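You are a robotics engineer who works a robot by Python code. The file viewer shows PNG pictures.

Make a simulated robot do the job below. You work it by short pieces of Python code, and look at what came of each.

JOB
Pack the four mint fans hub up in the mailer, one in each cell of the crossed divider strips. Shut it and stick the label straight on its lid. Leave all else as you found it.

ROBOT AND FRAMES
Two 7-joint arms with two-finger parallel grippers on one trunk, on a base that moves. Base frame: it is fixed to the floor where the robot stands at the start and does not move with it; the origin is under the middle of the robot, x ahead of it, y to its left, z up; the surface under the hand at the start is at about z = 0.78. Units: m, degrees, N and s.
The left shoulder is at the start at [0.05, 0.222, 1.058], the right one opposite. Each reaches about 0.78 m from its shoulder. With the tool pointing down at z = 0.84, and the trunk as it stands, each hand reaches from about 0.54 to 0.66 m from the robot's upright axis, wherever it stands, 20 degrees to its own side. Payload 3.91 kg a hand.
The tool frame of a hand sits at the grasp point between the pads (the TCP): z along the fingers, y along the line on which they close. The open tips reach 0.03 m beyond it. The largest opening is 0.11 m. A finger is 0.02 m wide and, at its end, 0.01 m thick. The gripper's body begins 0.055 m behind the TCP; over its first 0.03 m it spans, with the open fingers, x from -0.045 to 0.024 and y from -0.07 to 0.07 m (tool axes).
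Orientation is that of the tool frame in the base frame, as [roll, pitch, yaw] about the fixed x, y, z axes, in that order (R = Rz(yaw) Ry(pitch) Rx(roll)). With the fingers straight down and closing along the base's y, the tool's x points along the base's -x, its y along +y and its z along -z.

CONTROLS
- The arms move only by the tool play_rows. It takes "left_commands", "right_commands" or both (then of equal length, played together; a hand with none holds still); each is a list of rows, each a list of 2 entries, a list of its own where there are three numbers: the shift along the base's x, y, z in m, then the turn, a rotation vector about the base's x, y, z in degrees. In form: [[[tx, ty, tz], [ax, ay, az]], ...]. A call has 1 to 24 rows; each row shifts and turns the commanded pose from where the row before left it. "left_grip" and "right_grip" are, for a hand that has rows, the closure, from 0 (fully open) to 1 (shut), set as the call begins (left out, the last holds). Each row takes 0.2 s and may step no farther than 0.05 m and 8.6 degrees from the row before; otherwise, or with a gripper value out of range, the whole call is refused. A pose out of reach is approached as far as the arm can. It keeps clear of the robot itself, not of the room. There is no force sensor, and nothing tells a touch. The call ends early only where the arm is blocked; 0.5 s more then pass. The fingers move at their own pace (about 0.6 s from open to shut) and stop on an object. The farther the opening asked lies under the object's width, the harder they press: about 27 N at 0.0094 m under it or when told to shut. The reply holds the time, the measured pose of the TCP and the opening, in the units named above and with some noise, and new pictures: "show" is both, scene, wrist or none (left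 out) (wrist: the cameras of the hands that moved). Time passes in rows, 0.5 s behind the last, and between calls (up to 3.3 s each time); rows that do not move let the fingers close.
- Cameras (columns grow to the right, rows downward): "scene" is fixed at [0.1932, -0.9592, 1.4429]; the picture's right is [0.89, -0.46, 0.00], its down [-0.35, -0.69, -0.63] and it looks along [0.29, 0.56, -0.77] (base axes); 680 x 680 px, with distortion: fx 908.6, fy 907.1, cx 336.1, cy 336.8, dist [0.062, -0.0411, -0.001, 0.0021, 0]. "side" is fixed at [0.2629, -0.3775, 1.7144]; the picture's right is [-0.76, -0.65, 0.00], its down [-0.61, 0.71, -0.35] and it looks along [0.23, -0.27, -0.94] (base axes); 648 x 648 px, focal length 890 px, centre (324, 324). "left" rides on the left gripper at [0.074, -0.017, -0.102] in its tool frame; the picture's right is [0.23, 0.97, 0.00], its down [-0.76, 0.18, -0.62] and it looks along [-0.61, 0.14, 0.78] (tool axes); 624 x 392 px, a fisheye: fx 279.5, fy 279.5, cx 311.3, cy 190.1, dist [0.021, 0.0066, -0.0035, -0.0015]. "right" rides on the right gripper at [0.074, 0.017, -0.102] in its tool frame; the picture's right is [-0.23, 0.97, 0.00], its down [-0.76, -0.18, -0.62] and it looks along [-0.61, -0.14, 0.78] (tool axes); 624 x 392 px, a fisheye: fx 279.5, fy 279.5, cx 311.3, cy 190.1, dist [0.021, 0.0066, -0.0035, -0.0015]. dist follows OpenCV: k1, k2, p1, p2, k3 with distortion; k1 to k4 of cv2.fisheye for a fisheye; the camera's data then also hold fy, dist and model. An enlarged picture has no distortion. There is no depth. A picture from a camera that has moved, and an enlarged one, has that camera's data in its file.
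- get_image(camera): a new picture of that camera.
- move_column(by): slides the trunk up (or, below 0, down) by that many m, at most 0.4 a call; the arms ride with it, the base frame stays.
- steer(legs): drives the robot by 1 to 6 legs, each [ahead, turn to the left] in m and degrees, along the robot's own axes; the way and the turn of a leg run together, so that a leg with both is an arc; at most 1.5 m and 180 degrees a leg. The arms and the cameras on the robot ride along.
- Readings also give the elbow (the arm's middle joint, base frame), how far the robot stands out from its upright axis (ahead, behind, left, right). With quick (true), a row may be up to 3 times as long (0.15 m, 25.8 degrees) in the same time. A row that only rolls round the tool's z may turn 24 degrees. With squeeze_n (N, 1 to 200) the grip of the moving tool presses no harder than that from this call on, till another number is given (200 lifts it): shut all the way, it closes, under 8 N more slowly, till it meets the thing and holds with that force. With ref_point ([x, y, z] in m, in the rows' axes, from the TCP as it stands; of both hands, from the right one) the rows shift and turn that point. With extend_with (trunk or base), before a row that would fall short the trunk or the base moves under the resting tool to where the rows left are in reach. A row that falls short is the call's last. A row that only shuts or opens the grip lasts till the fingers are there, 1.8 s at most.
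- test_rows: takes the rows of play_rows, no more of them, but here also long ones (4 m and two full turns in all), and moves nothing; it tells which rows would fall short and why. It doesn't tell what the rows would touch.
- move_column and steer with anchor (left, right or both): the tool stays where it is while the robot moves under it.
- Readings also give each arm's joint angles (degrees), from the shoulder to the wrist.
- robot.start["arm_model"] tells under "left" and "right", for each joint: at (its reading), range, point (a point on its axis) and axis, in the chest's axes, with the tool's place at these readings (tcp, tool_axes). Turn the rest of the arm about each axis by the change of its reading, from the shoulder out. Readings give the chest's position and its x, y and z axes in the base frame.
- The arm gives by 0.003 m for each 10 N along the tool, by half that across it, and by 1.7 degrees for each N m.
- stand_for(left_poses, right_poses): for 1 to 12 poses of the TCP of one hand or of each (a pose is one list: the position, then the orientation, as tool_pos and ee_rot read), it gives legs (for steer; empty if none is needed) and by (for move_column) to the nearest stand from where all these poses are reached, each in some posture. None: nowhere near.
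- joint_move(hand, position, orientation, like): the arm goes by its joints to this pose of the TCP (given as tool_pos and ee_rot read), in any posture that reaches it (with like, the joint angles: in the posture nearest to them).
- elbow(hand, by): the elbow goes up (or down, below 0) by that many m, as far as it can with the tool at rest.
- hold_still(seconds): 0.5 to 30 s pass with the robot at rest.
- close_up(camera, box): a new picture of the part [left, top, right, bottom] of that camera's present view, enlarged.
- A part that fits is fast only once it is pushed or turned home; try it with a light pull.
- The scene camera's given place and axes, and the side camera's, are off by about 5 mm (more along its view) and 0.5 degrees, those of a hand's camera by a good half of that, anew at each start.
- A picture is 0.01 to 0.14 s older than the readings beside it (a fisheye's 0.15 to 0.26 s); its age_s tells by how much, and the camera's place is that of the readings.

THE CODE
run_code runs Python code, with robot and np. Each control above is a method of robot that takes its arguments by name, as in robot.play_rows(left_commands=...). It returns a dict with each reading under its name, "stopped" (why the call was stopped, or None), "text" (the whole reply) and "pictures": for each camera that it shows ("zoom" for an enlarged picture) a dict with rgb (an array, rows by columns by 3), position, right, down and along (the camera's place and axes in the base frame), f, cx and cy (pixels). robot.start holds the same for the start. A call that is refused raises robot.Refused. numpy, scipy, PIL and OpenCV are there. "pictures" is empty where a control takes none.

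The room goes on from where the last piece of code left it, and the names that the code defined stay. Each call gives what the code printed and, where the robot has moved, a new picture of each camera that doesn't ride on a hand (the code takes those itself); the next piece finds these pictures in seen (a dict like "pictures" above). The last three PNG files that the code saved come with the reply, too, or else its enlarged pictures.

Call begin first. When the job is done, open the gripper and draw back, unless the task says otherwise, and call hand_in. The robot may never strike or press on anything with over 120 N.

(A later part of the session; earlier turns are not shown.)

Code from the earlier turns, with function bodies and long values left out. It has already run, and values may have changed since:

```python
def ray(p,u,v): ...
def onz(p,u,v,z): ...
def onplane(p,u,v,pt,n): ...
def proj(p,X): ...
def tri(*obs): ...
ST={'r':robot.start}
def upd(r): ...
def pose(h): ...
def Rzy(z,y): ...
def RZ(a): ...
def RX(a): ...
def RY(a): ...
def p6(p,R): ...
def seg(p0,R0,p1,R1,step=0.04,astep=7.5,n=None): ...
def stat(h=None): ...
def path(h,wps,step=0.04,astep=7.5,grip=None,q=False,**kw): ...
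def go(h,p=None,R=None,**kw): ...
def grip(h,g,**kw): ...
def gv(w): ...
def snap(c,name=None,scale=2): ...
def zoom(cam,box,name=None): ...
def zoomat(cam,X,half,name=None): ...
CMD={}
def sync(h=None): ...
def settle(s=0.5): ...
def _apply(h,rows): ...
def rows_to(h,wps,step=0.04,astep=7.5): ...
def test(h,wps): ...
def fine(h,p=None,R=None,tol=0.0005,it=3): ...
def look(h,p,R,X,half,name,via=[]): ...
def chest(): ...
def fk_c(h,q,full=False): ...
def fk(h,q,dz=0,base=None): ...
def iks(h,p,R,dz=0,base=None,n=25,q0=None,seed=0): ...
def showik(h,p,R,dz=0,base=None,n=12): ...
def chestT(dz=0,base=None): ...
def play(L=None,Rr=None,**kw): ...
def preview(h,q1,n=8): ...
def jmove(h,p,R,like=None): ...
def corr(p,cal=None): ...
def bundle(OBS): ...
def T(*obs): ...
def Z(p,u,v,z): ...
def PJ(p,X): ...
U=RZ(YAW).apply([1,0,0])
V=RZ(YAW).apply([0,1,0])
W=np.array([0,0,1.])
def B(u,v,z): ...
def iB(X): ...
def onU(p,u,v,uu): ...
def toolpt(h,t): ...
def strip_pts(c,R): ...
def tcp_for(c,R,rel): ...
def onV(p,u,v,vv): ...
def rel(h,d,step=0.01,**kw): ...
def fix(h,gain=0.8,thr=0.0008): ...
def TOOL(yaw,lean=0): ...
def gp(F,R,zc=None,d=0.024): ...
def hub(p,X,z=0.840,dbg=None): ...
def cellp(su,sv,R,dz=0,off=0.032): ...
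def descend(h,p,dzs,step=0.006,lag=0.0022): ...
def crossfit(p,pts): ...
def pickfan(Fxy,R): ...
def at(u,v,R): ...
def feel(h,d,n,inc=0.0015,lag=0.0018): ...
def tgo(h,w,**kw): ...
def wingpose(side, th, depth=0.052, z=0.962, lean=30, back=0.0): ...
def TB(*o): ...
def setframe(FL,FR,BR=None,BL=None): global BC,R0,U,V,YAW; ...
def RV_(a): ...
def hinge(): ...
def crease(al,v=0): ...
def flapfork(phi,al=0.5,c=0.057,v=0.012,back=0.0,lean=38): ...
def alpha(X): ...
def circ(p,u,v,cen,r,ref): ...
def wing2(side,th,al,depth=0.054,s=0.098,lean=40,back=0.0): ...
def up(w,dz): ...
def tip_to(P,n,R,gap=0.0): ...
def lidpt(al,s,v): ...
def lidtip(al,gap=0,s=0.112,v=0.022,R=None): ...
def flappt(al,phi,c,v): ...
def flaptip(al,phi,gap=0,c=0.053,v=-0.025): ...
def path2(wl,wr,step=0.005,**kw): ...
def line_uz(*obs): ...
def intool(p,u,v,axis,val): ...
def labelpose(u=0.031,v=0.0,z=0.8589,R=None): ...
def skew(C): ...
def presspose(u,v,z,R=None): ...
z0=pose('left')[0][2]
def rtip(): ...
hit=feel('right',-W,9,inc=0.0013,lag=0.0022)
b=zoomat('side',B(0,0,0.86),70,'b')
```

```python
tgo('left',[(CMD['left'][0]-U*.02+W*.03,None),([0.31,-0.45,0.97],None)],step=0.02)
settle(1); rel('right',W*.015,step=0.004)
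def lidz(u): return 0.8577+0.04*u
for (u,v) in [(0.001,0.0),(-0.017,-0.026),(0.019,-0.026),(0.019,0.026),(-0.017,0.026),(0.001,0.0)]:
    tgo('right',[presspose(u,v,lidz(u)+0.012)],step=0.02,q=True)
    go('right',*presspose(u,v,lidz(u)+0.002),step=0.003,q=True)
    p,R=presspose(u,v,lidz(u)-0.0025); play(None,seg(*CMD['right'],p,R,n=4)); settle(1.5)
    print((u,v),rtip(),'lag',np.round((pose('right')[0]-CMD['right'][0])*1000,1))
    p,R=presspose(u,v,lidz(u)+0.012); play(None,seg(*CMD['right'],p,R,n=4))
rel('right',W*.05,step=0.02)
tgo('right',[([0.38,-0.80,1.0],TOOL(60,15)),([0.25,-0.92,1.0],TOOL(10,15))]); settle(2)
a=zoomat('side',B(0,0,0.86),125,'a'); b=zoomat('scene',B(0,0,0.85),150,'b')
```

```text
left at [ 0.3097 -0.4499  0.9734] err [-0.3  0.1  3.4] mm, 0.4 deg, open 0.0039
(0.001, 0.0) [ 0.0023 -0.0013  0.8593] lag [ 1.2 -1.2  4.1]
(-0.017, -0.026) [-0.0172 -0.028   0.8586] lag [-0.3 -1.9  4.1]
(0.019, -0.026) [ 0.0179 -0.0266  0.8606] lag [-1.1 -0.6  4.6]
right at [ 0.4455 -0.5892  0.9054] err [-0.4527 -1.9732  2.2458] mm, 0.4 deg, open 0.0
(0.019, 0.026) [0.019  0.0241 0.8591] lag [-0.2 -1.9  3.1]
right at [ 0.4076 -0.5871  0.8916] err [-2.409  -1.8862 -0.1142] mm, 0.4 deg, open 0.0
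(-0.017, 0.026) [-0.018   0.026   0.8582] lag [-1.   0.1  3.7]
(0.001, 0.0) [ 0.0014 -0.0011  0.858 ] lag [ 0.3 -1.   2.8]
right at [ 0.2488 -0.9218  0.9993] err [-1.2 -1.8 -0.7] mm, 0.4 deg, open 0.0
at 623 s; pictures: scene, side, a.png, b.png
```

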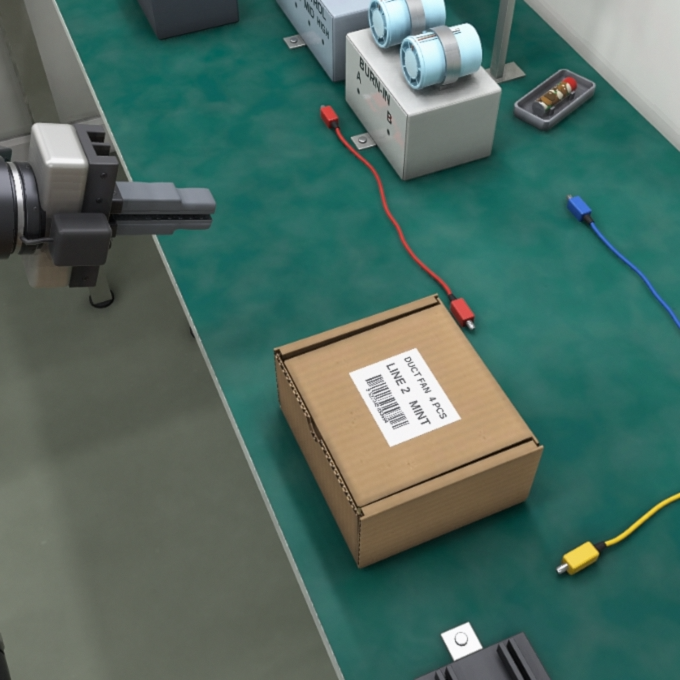

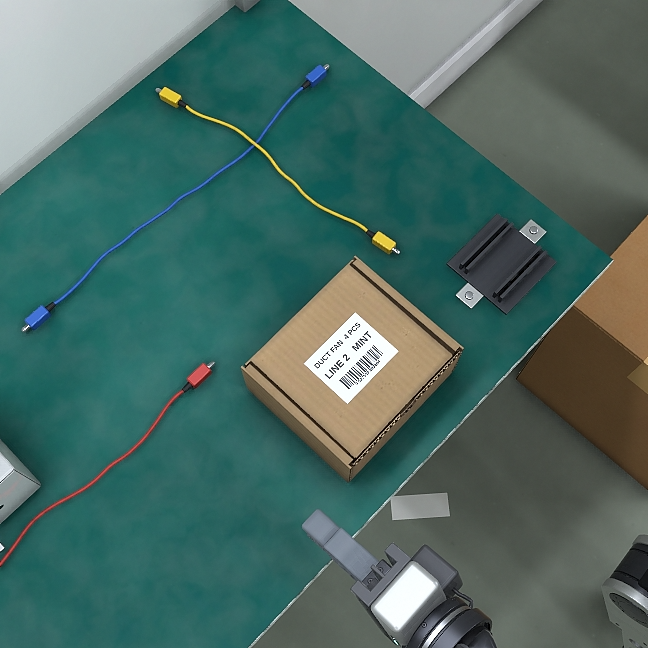

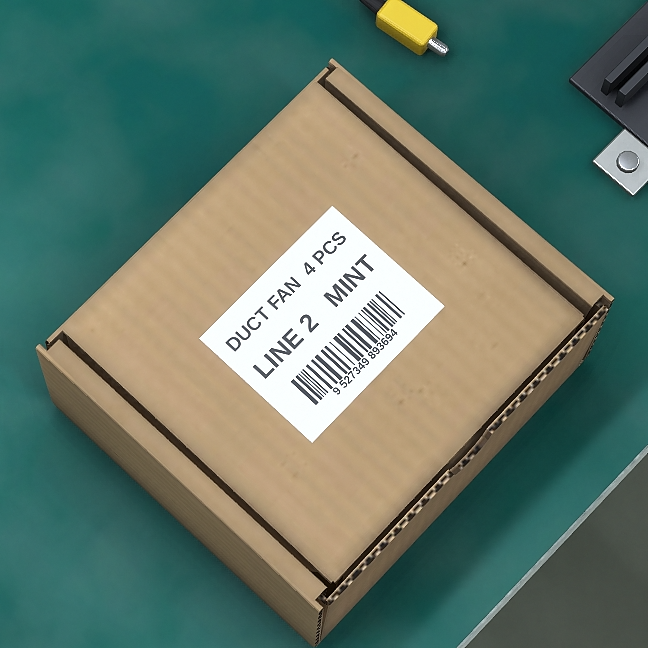

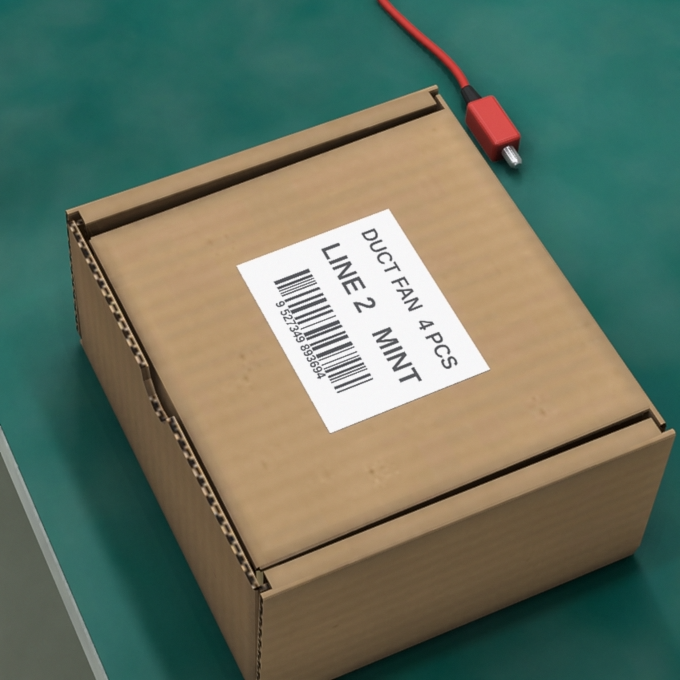

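```python
def rel_label(a,pts,boxpts):
    C={k:iB(Z(a,*p,z)) for k,(p,z) in pts.items()}; Bx=np.array([iB(Z(a,u,v,z)) for u,v,z in boxpts])
    print('label centre',np.mean(list(C.values()),0)[:2],'skew',skew(C),'box centre',Bx.mean(0)[:2])
rel_label(a,dict(fL=((199,339),.8592),fR=((332,206),.8592),nR=((445,307),.857),nL=((312,443),.857)),[(321,609,.8587),(614,298,.86),(332,59,.8563),(37,346,.8561)])
a0=a
tgo('right',[([0.38,-0.80,1.0],TOOL(60,15)),presspose(0.001,-0.03,0.92),presspose(0.001,0,0.870)],step=0.03)
go('right',*presspose(0.001,0,0.860),step=0.003,q=True)
p,R=presspose(0.001,0,0.8568); play(None,seg(*CMD['right'],p,R,n=3)); settle(); t0=rtip(); print(t0,np.round((pose('right')[0]-CMD['right'][0])*1000,1))
play(None,[[(V*.001).tolist(),[0,0,0]]]*6); settle(); print(rtip()-t0,np.round((pose('right')[0]-CMD['right'][0])*1000,1))
play(None,[[(W*.004).tolist(),[0,0,0]]]*4); rel('right',W*.05,step=0.02)
tgo('right',[([0.38,-0.80,1.0],TOOL(60,15)),([0.25,-0.92,1.0],TOOL(10,15))]); settle(1)
a=zoomat('side',B(0,0,0.86),125,'a')
```

```text
label centre [0.0009 0.0011] skew (np.float64(-0.12090732210232163), np.float64(0.022320569014355692)) box centre [ 0.0001 -0.0003]
right at [ 0.4254 -0.6148  0.9054] err [-1.127  -2.6204  2.7058] mm, 0.2 deg, open 0.0
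[ 0.0005 -0.0015  0.8592] [-0.7 -1.3  2.4]
[ 0.0011  0.0049 -0.0003] [ 0.3 -2.5  2.1]
right at [ 0.2507 -0.9228  1.0011] err [ 0.7 -2.8  1.1] mm, 0.6 deg, open 0.0
at 637 s; pictures: scene, side, a.png
```

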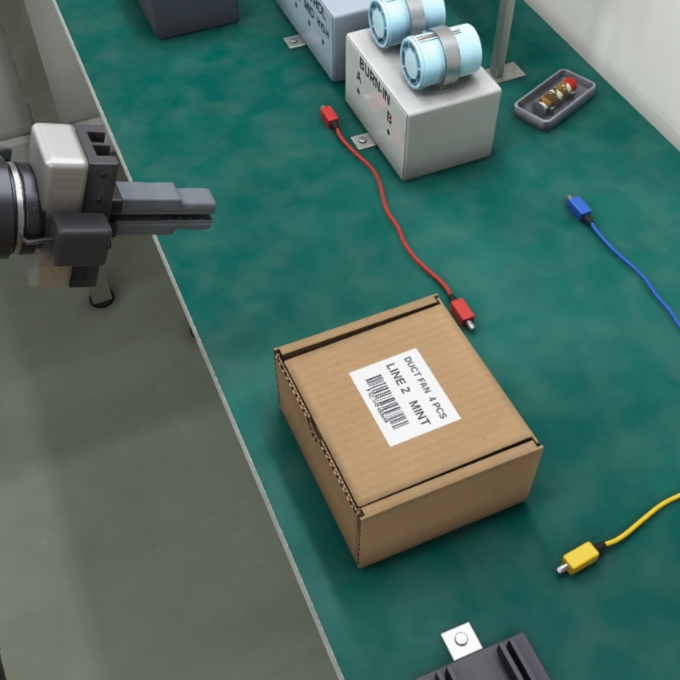

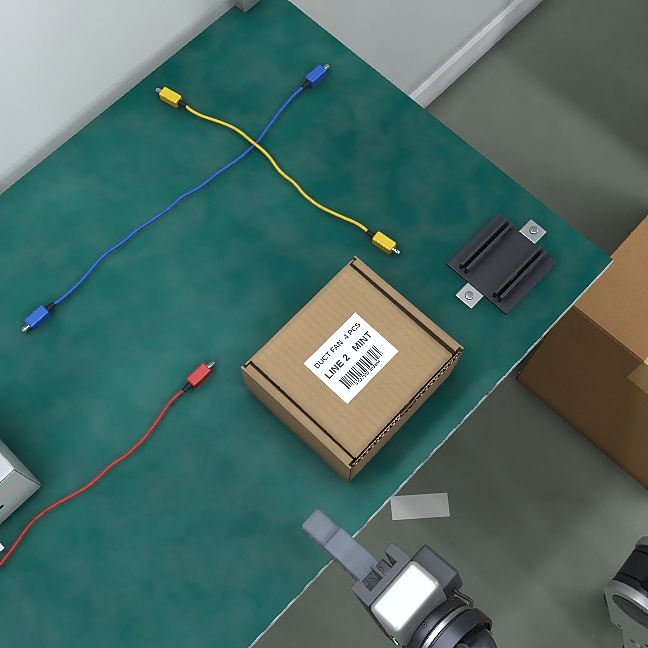

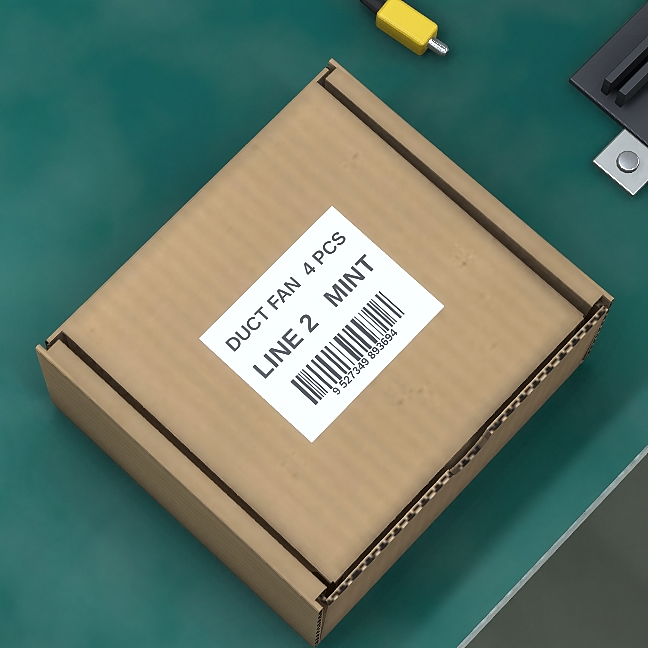

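```python
grip('left',0); grip('right',0)
tgo('left',[([0.28,-0.40,1.02],None)])
settle(3)
try:
    stat()
except Exception as e:
    print(e)
```

```text
left opening 0.11
right opening 0.1098
Traceback (most recent call last):
  File "code109", line 2, in <module>
    tgo('left',[([0.28,-0.40,1.02],None)])
    ~~~^^^^^^^^^^^^^^^^^^^^^^^^^^^^^^^^^^^
  File "code55", line 9, in tgo
    if 'every row is in reach' not in t: raise RuntimeError(t)
                                         ^^^^^^^^^^^^^^^^^^^^^
RuntimeError: left hand would fall short: row 1 (row 1: joint 4 at its end (1 is at the shoulder); short by 0.024 m and 0.0 degrees; the last pose is in reach with the trunk moved by -0.25 m; with extend_with the robot looks for a place from which the rows are in reach)
at 640 s; pictures: scene, side
```

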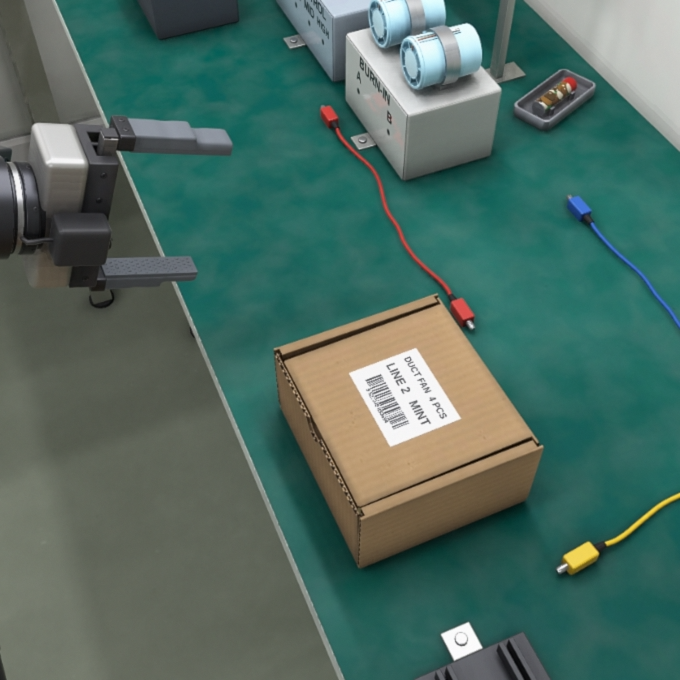

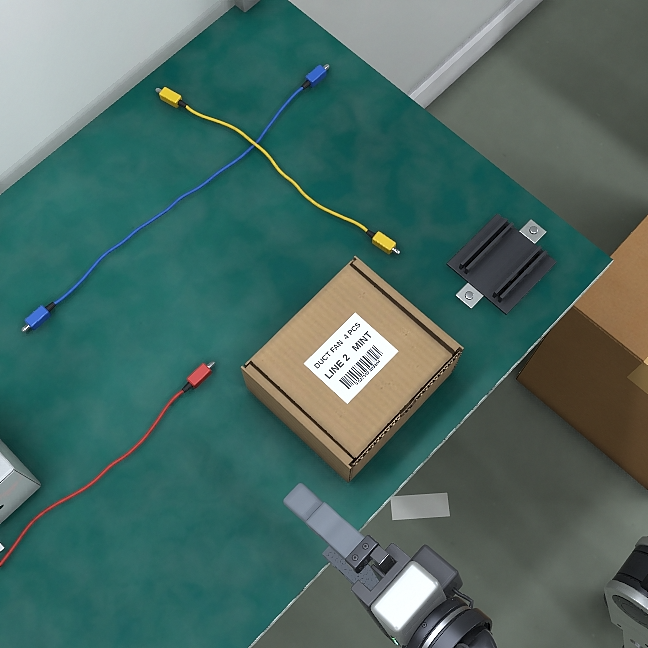

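```python
from PIL import Image
s=robot.start['pictures']
print(s.keys())
a=s['side']['rgb']; b=seen['side']['rgb']
Image.fromarray(np.hstack([a,b])).save('cmp_side.png')
a=s['scene']['rgb']; b=seen['scene']['rgb']
Image.fromarray(np.hstack([a,b])).save('cmp_scene.png')
z=robot.close_up(camera='side',box=[360,450,480,570])
Image.fromarray(z['pictures']['zoom']['rgb']).save('floor.png')
```

```text
dict_keys(['scene', 'right', 'left', 'side'])
at 640 s; pictures: cmp_side.png, cmp_scene.png, floor.png
```

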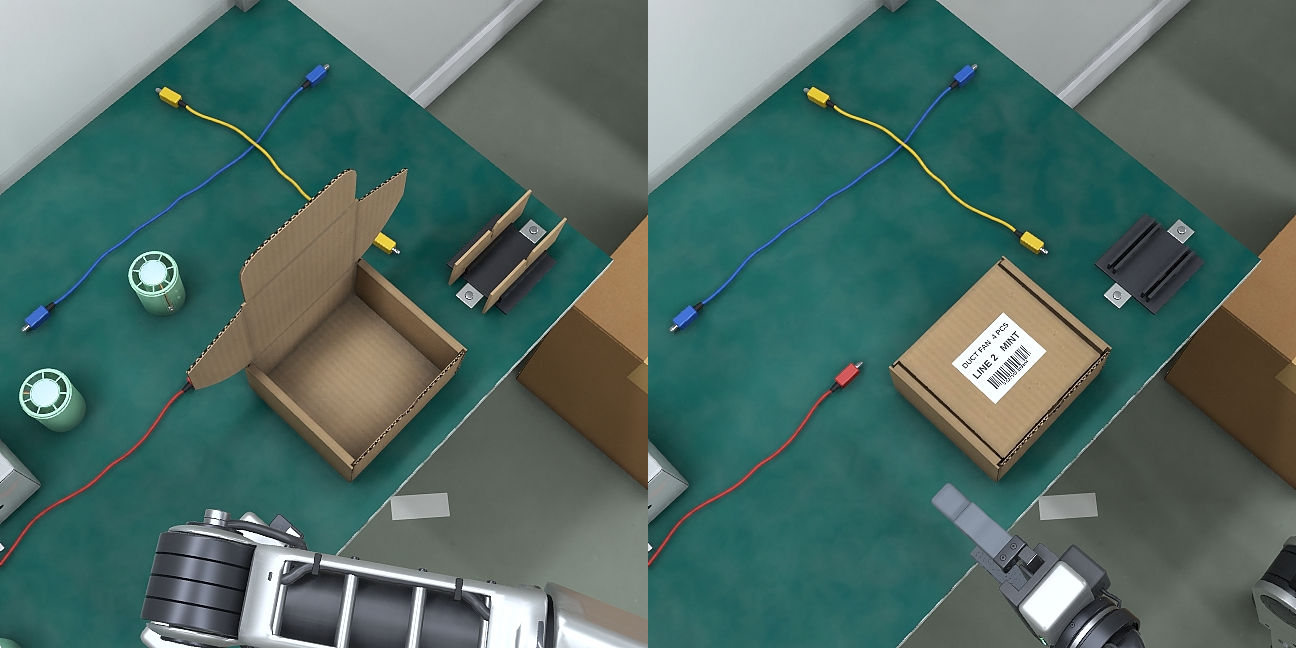

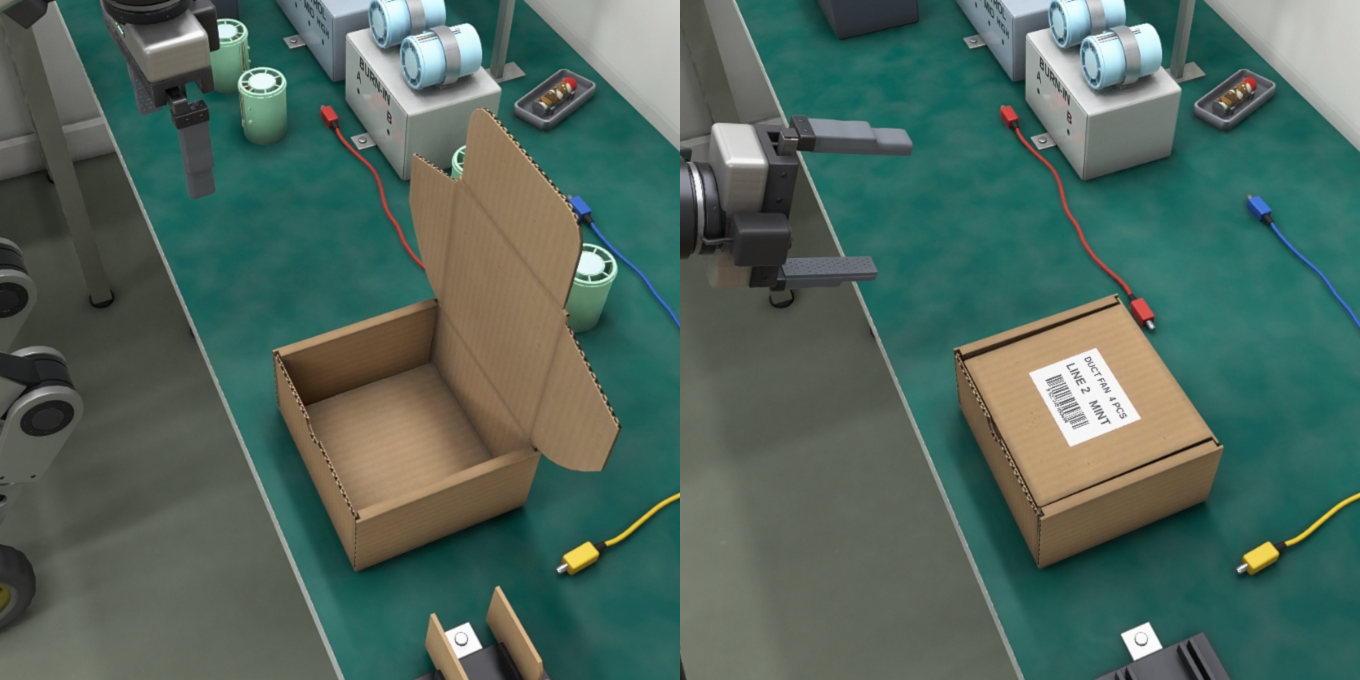

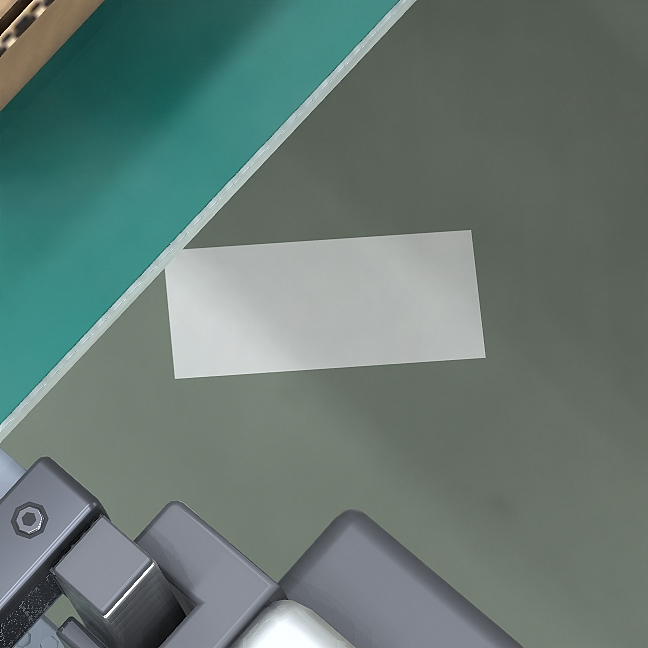

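```python
rows=[[[0.005,0.012,0.018],[0,0,0]]]*5
t=robot.test_rows(left_commands=rows)['text']; print(t)
if 'every row is in reach' in t:
    r=robot.play_rows(left_commands=rows,left_grip=0)
    print(r['stopped'])
r=robot.hold_still(seconds=3)
print(r['text'])
```

```text
every row is in reach
None
time: 644.6
left_tool_pos: [0.3345, -0.3899, 1.0618]
left_ee_rot: [110.3, 0.2, 86.8]
left_opening: 0.11
left_joint angles: [61.7, 71.1, -75.9, 140.9, 6.0, -66.9, -7.5]
left_elbow: [0.0376, -0.1167, 1.1358]
right_tool_pos: [0.2505, -0.9229, 1.0007]
right_ee_rot: [-179.7, 14.9, -169.9]
right_opening: 0.1098
right_joint angles: [74.9, 81.2, -75.0, 129.0, 78.9, -79.7, 37.9]
right_elbow: [-0.0103, -1.1267, 1.1761]
trunk travel left (down, up): [-0.432, 0.051]
robot x, y, heading: [-0.1173, -0.6124, -0.2]
stands out: [0.505, 0.293, 0.558, 0.577]
chest position: [-0.1197, -0.6135, 1.1902]
chest axes: [[1.0, -0.0062, 0.0], [0.0062, 1.0, 0.0], [0.0, 0.0, 1.0]]
at 645 s; pictures: scene, side
```

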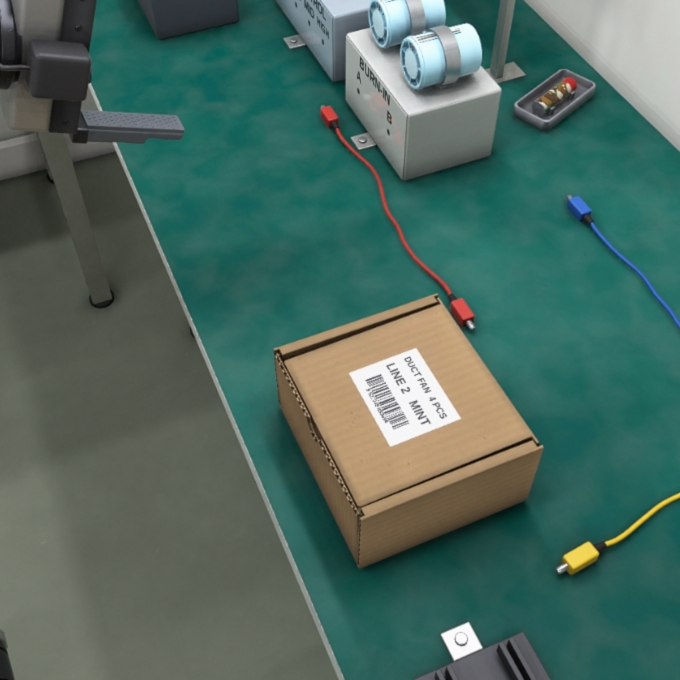

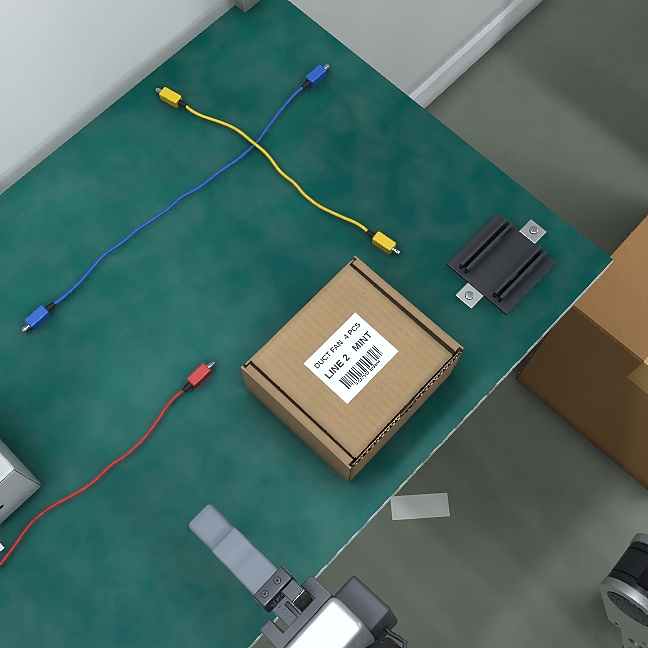

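Request:
hand_in()

```text
Handed in.
```

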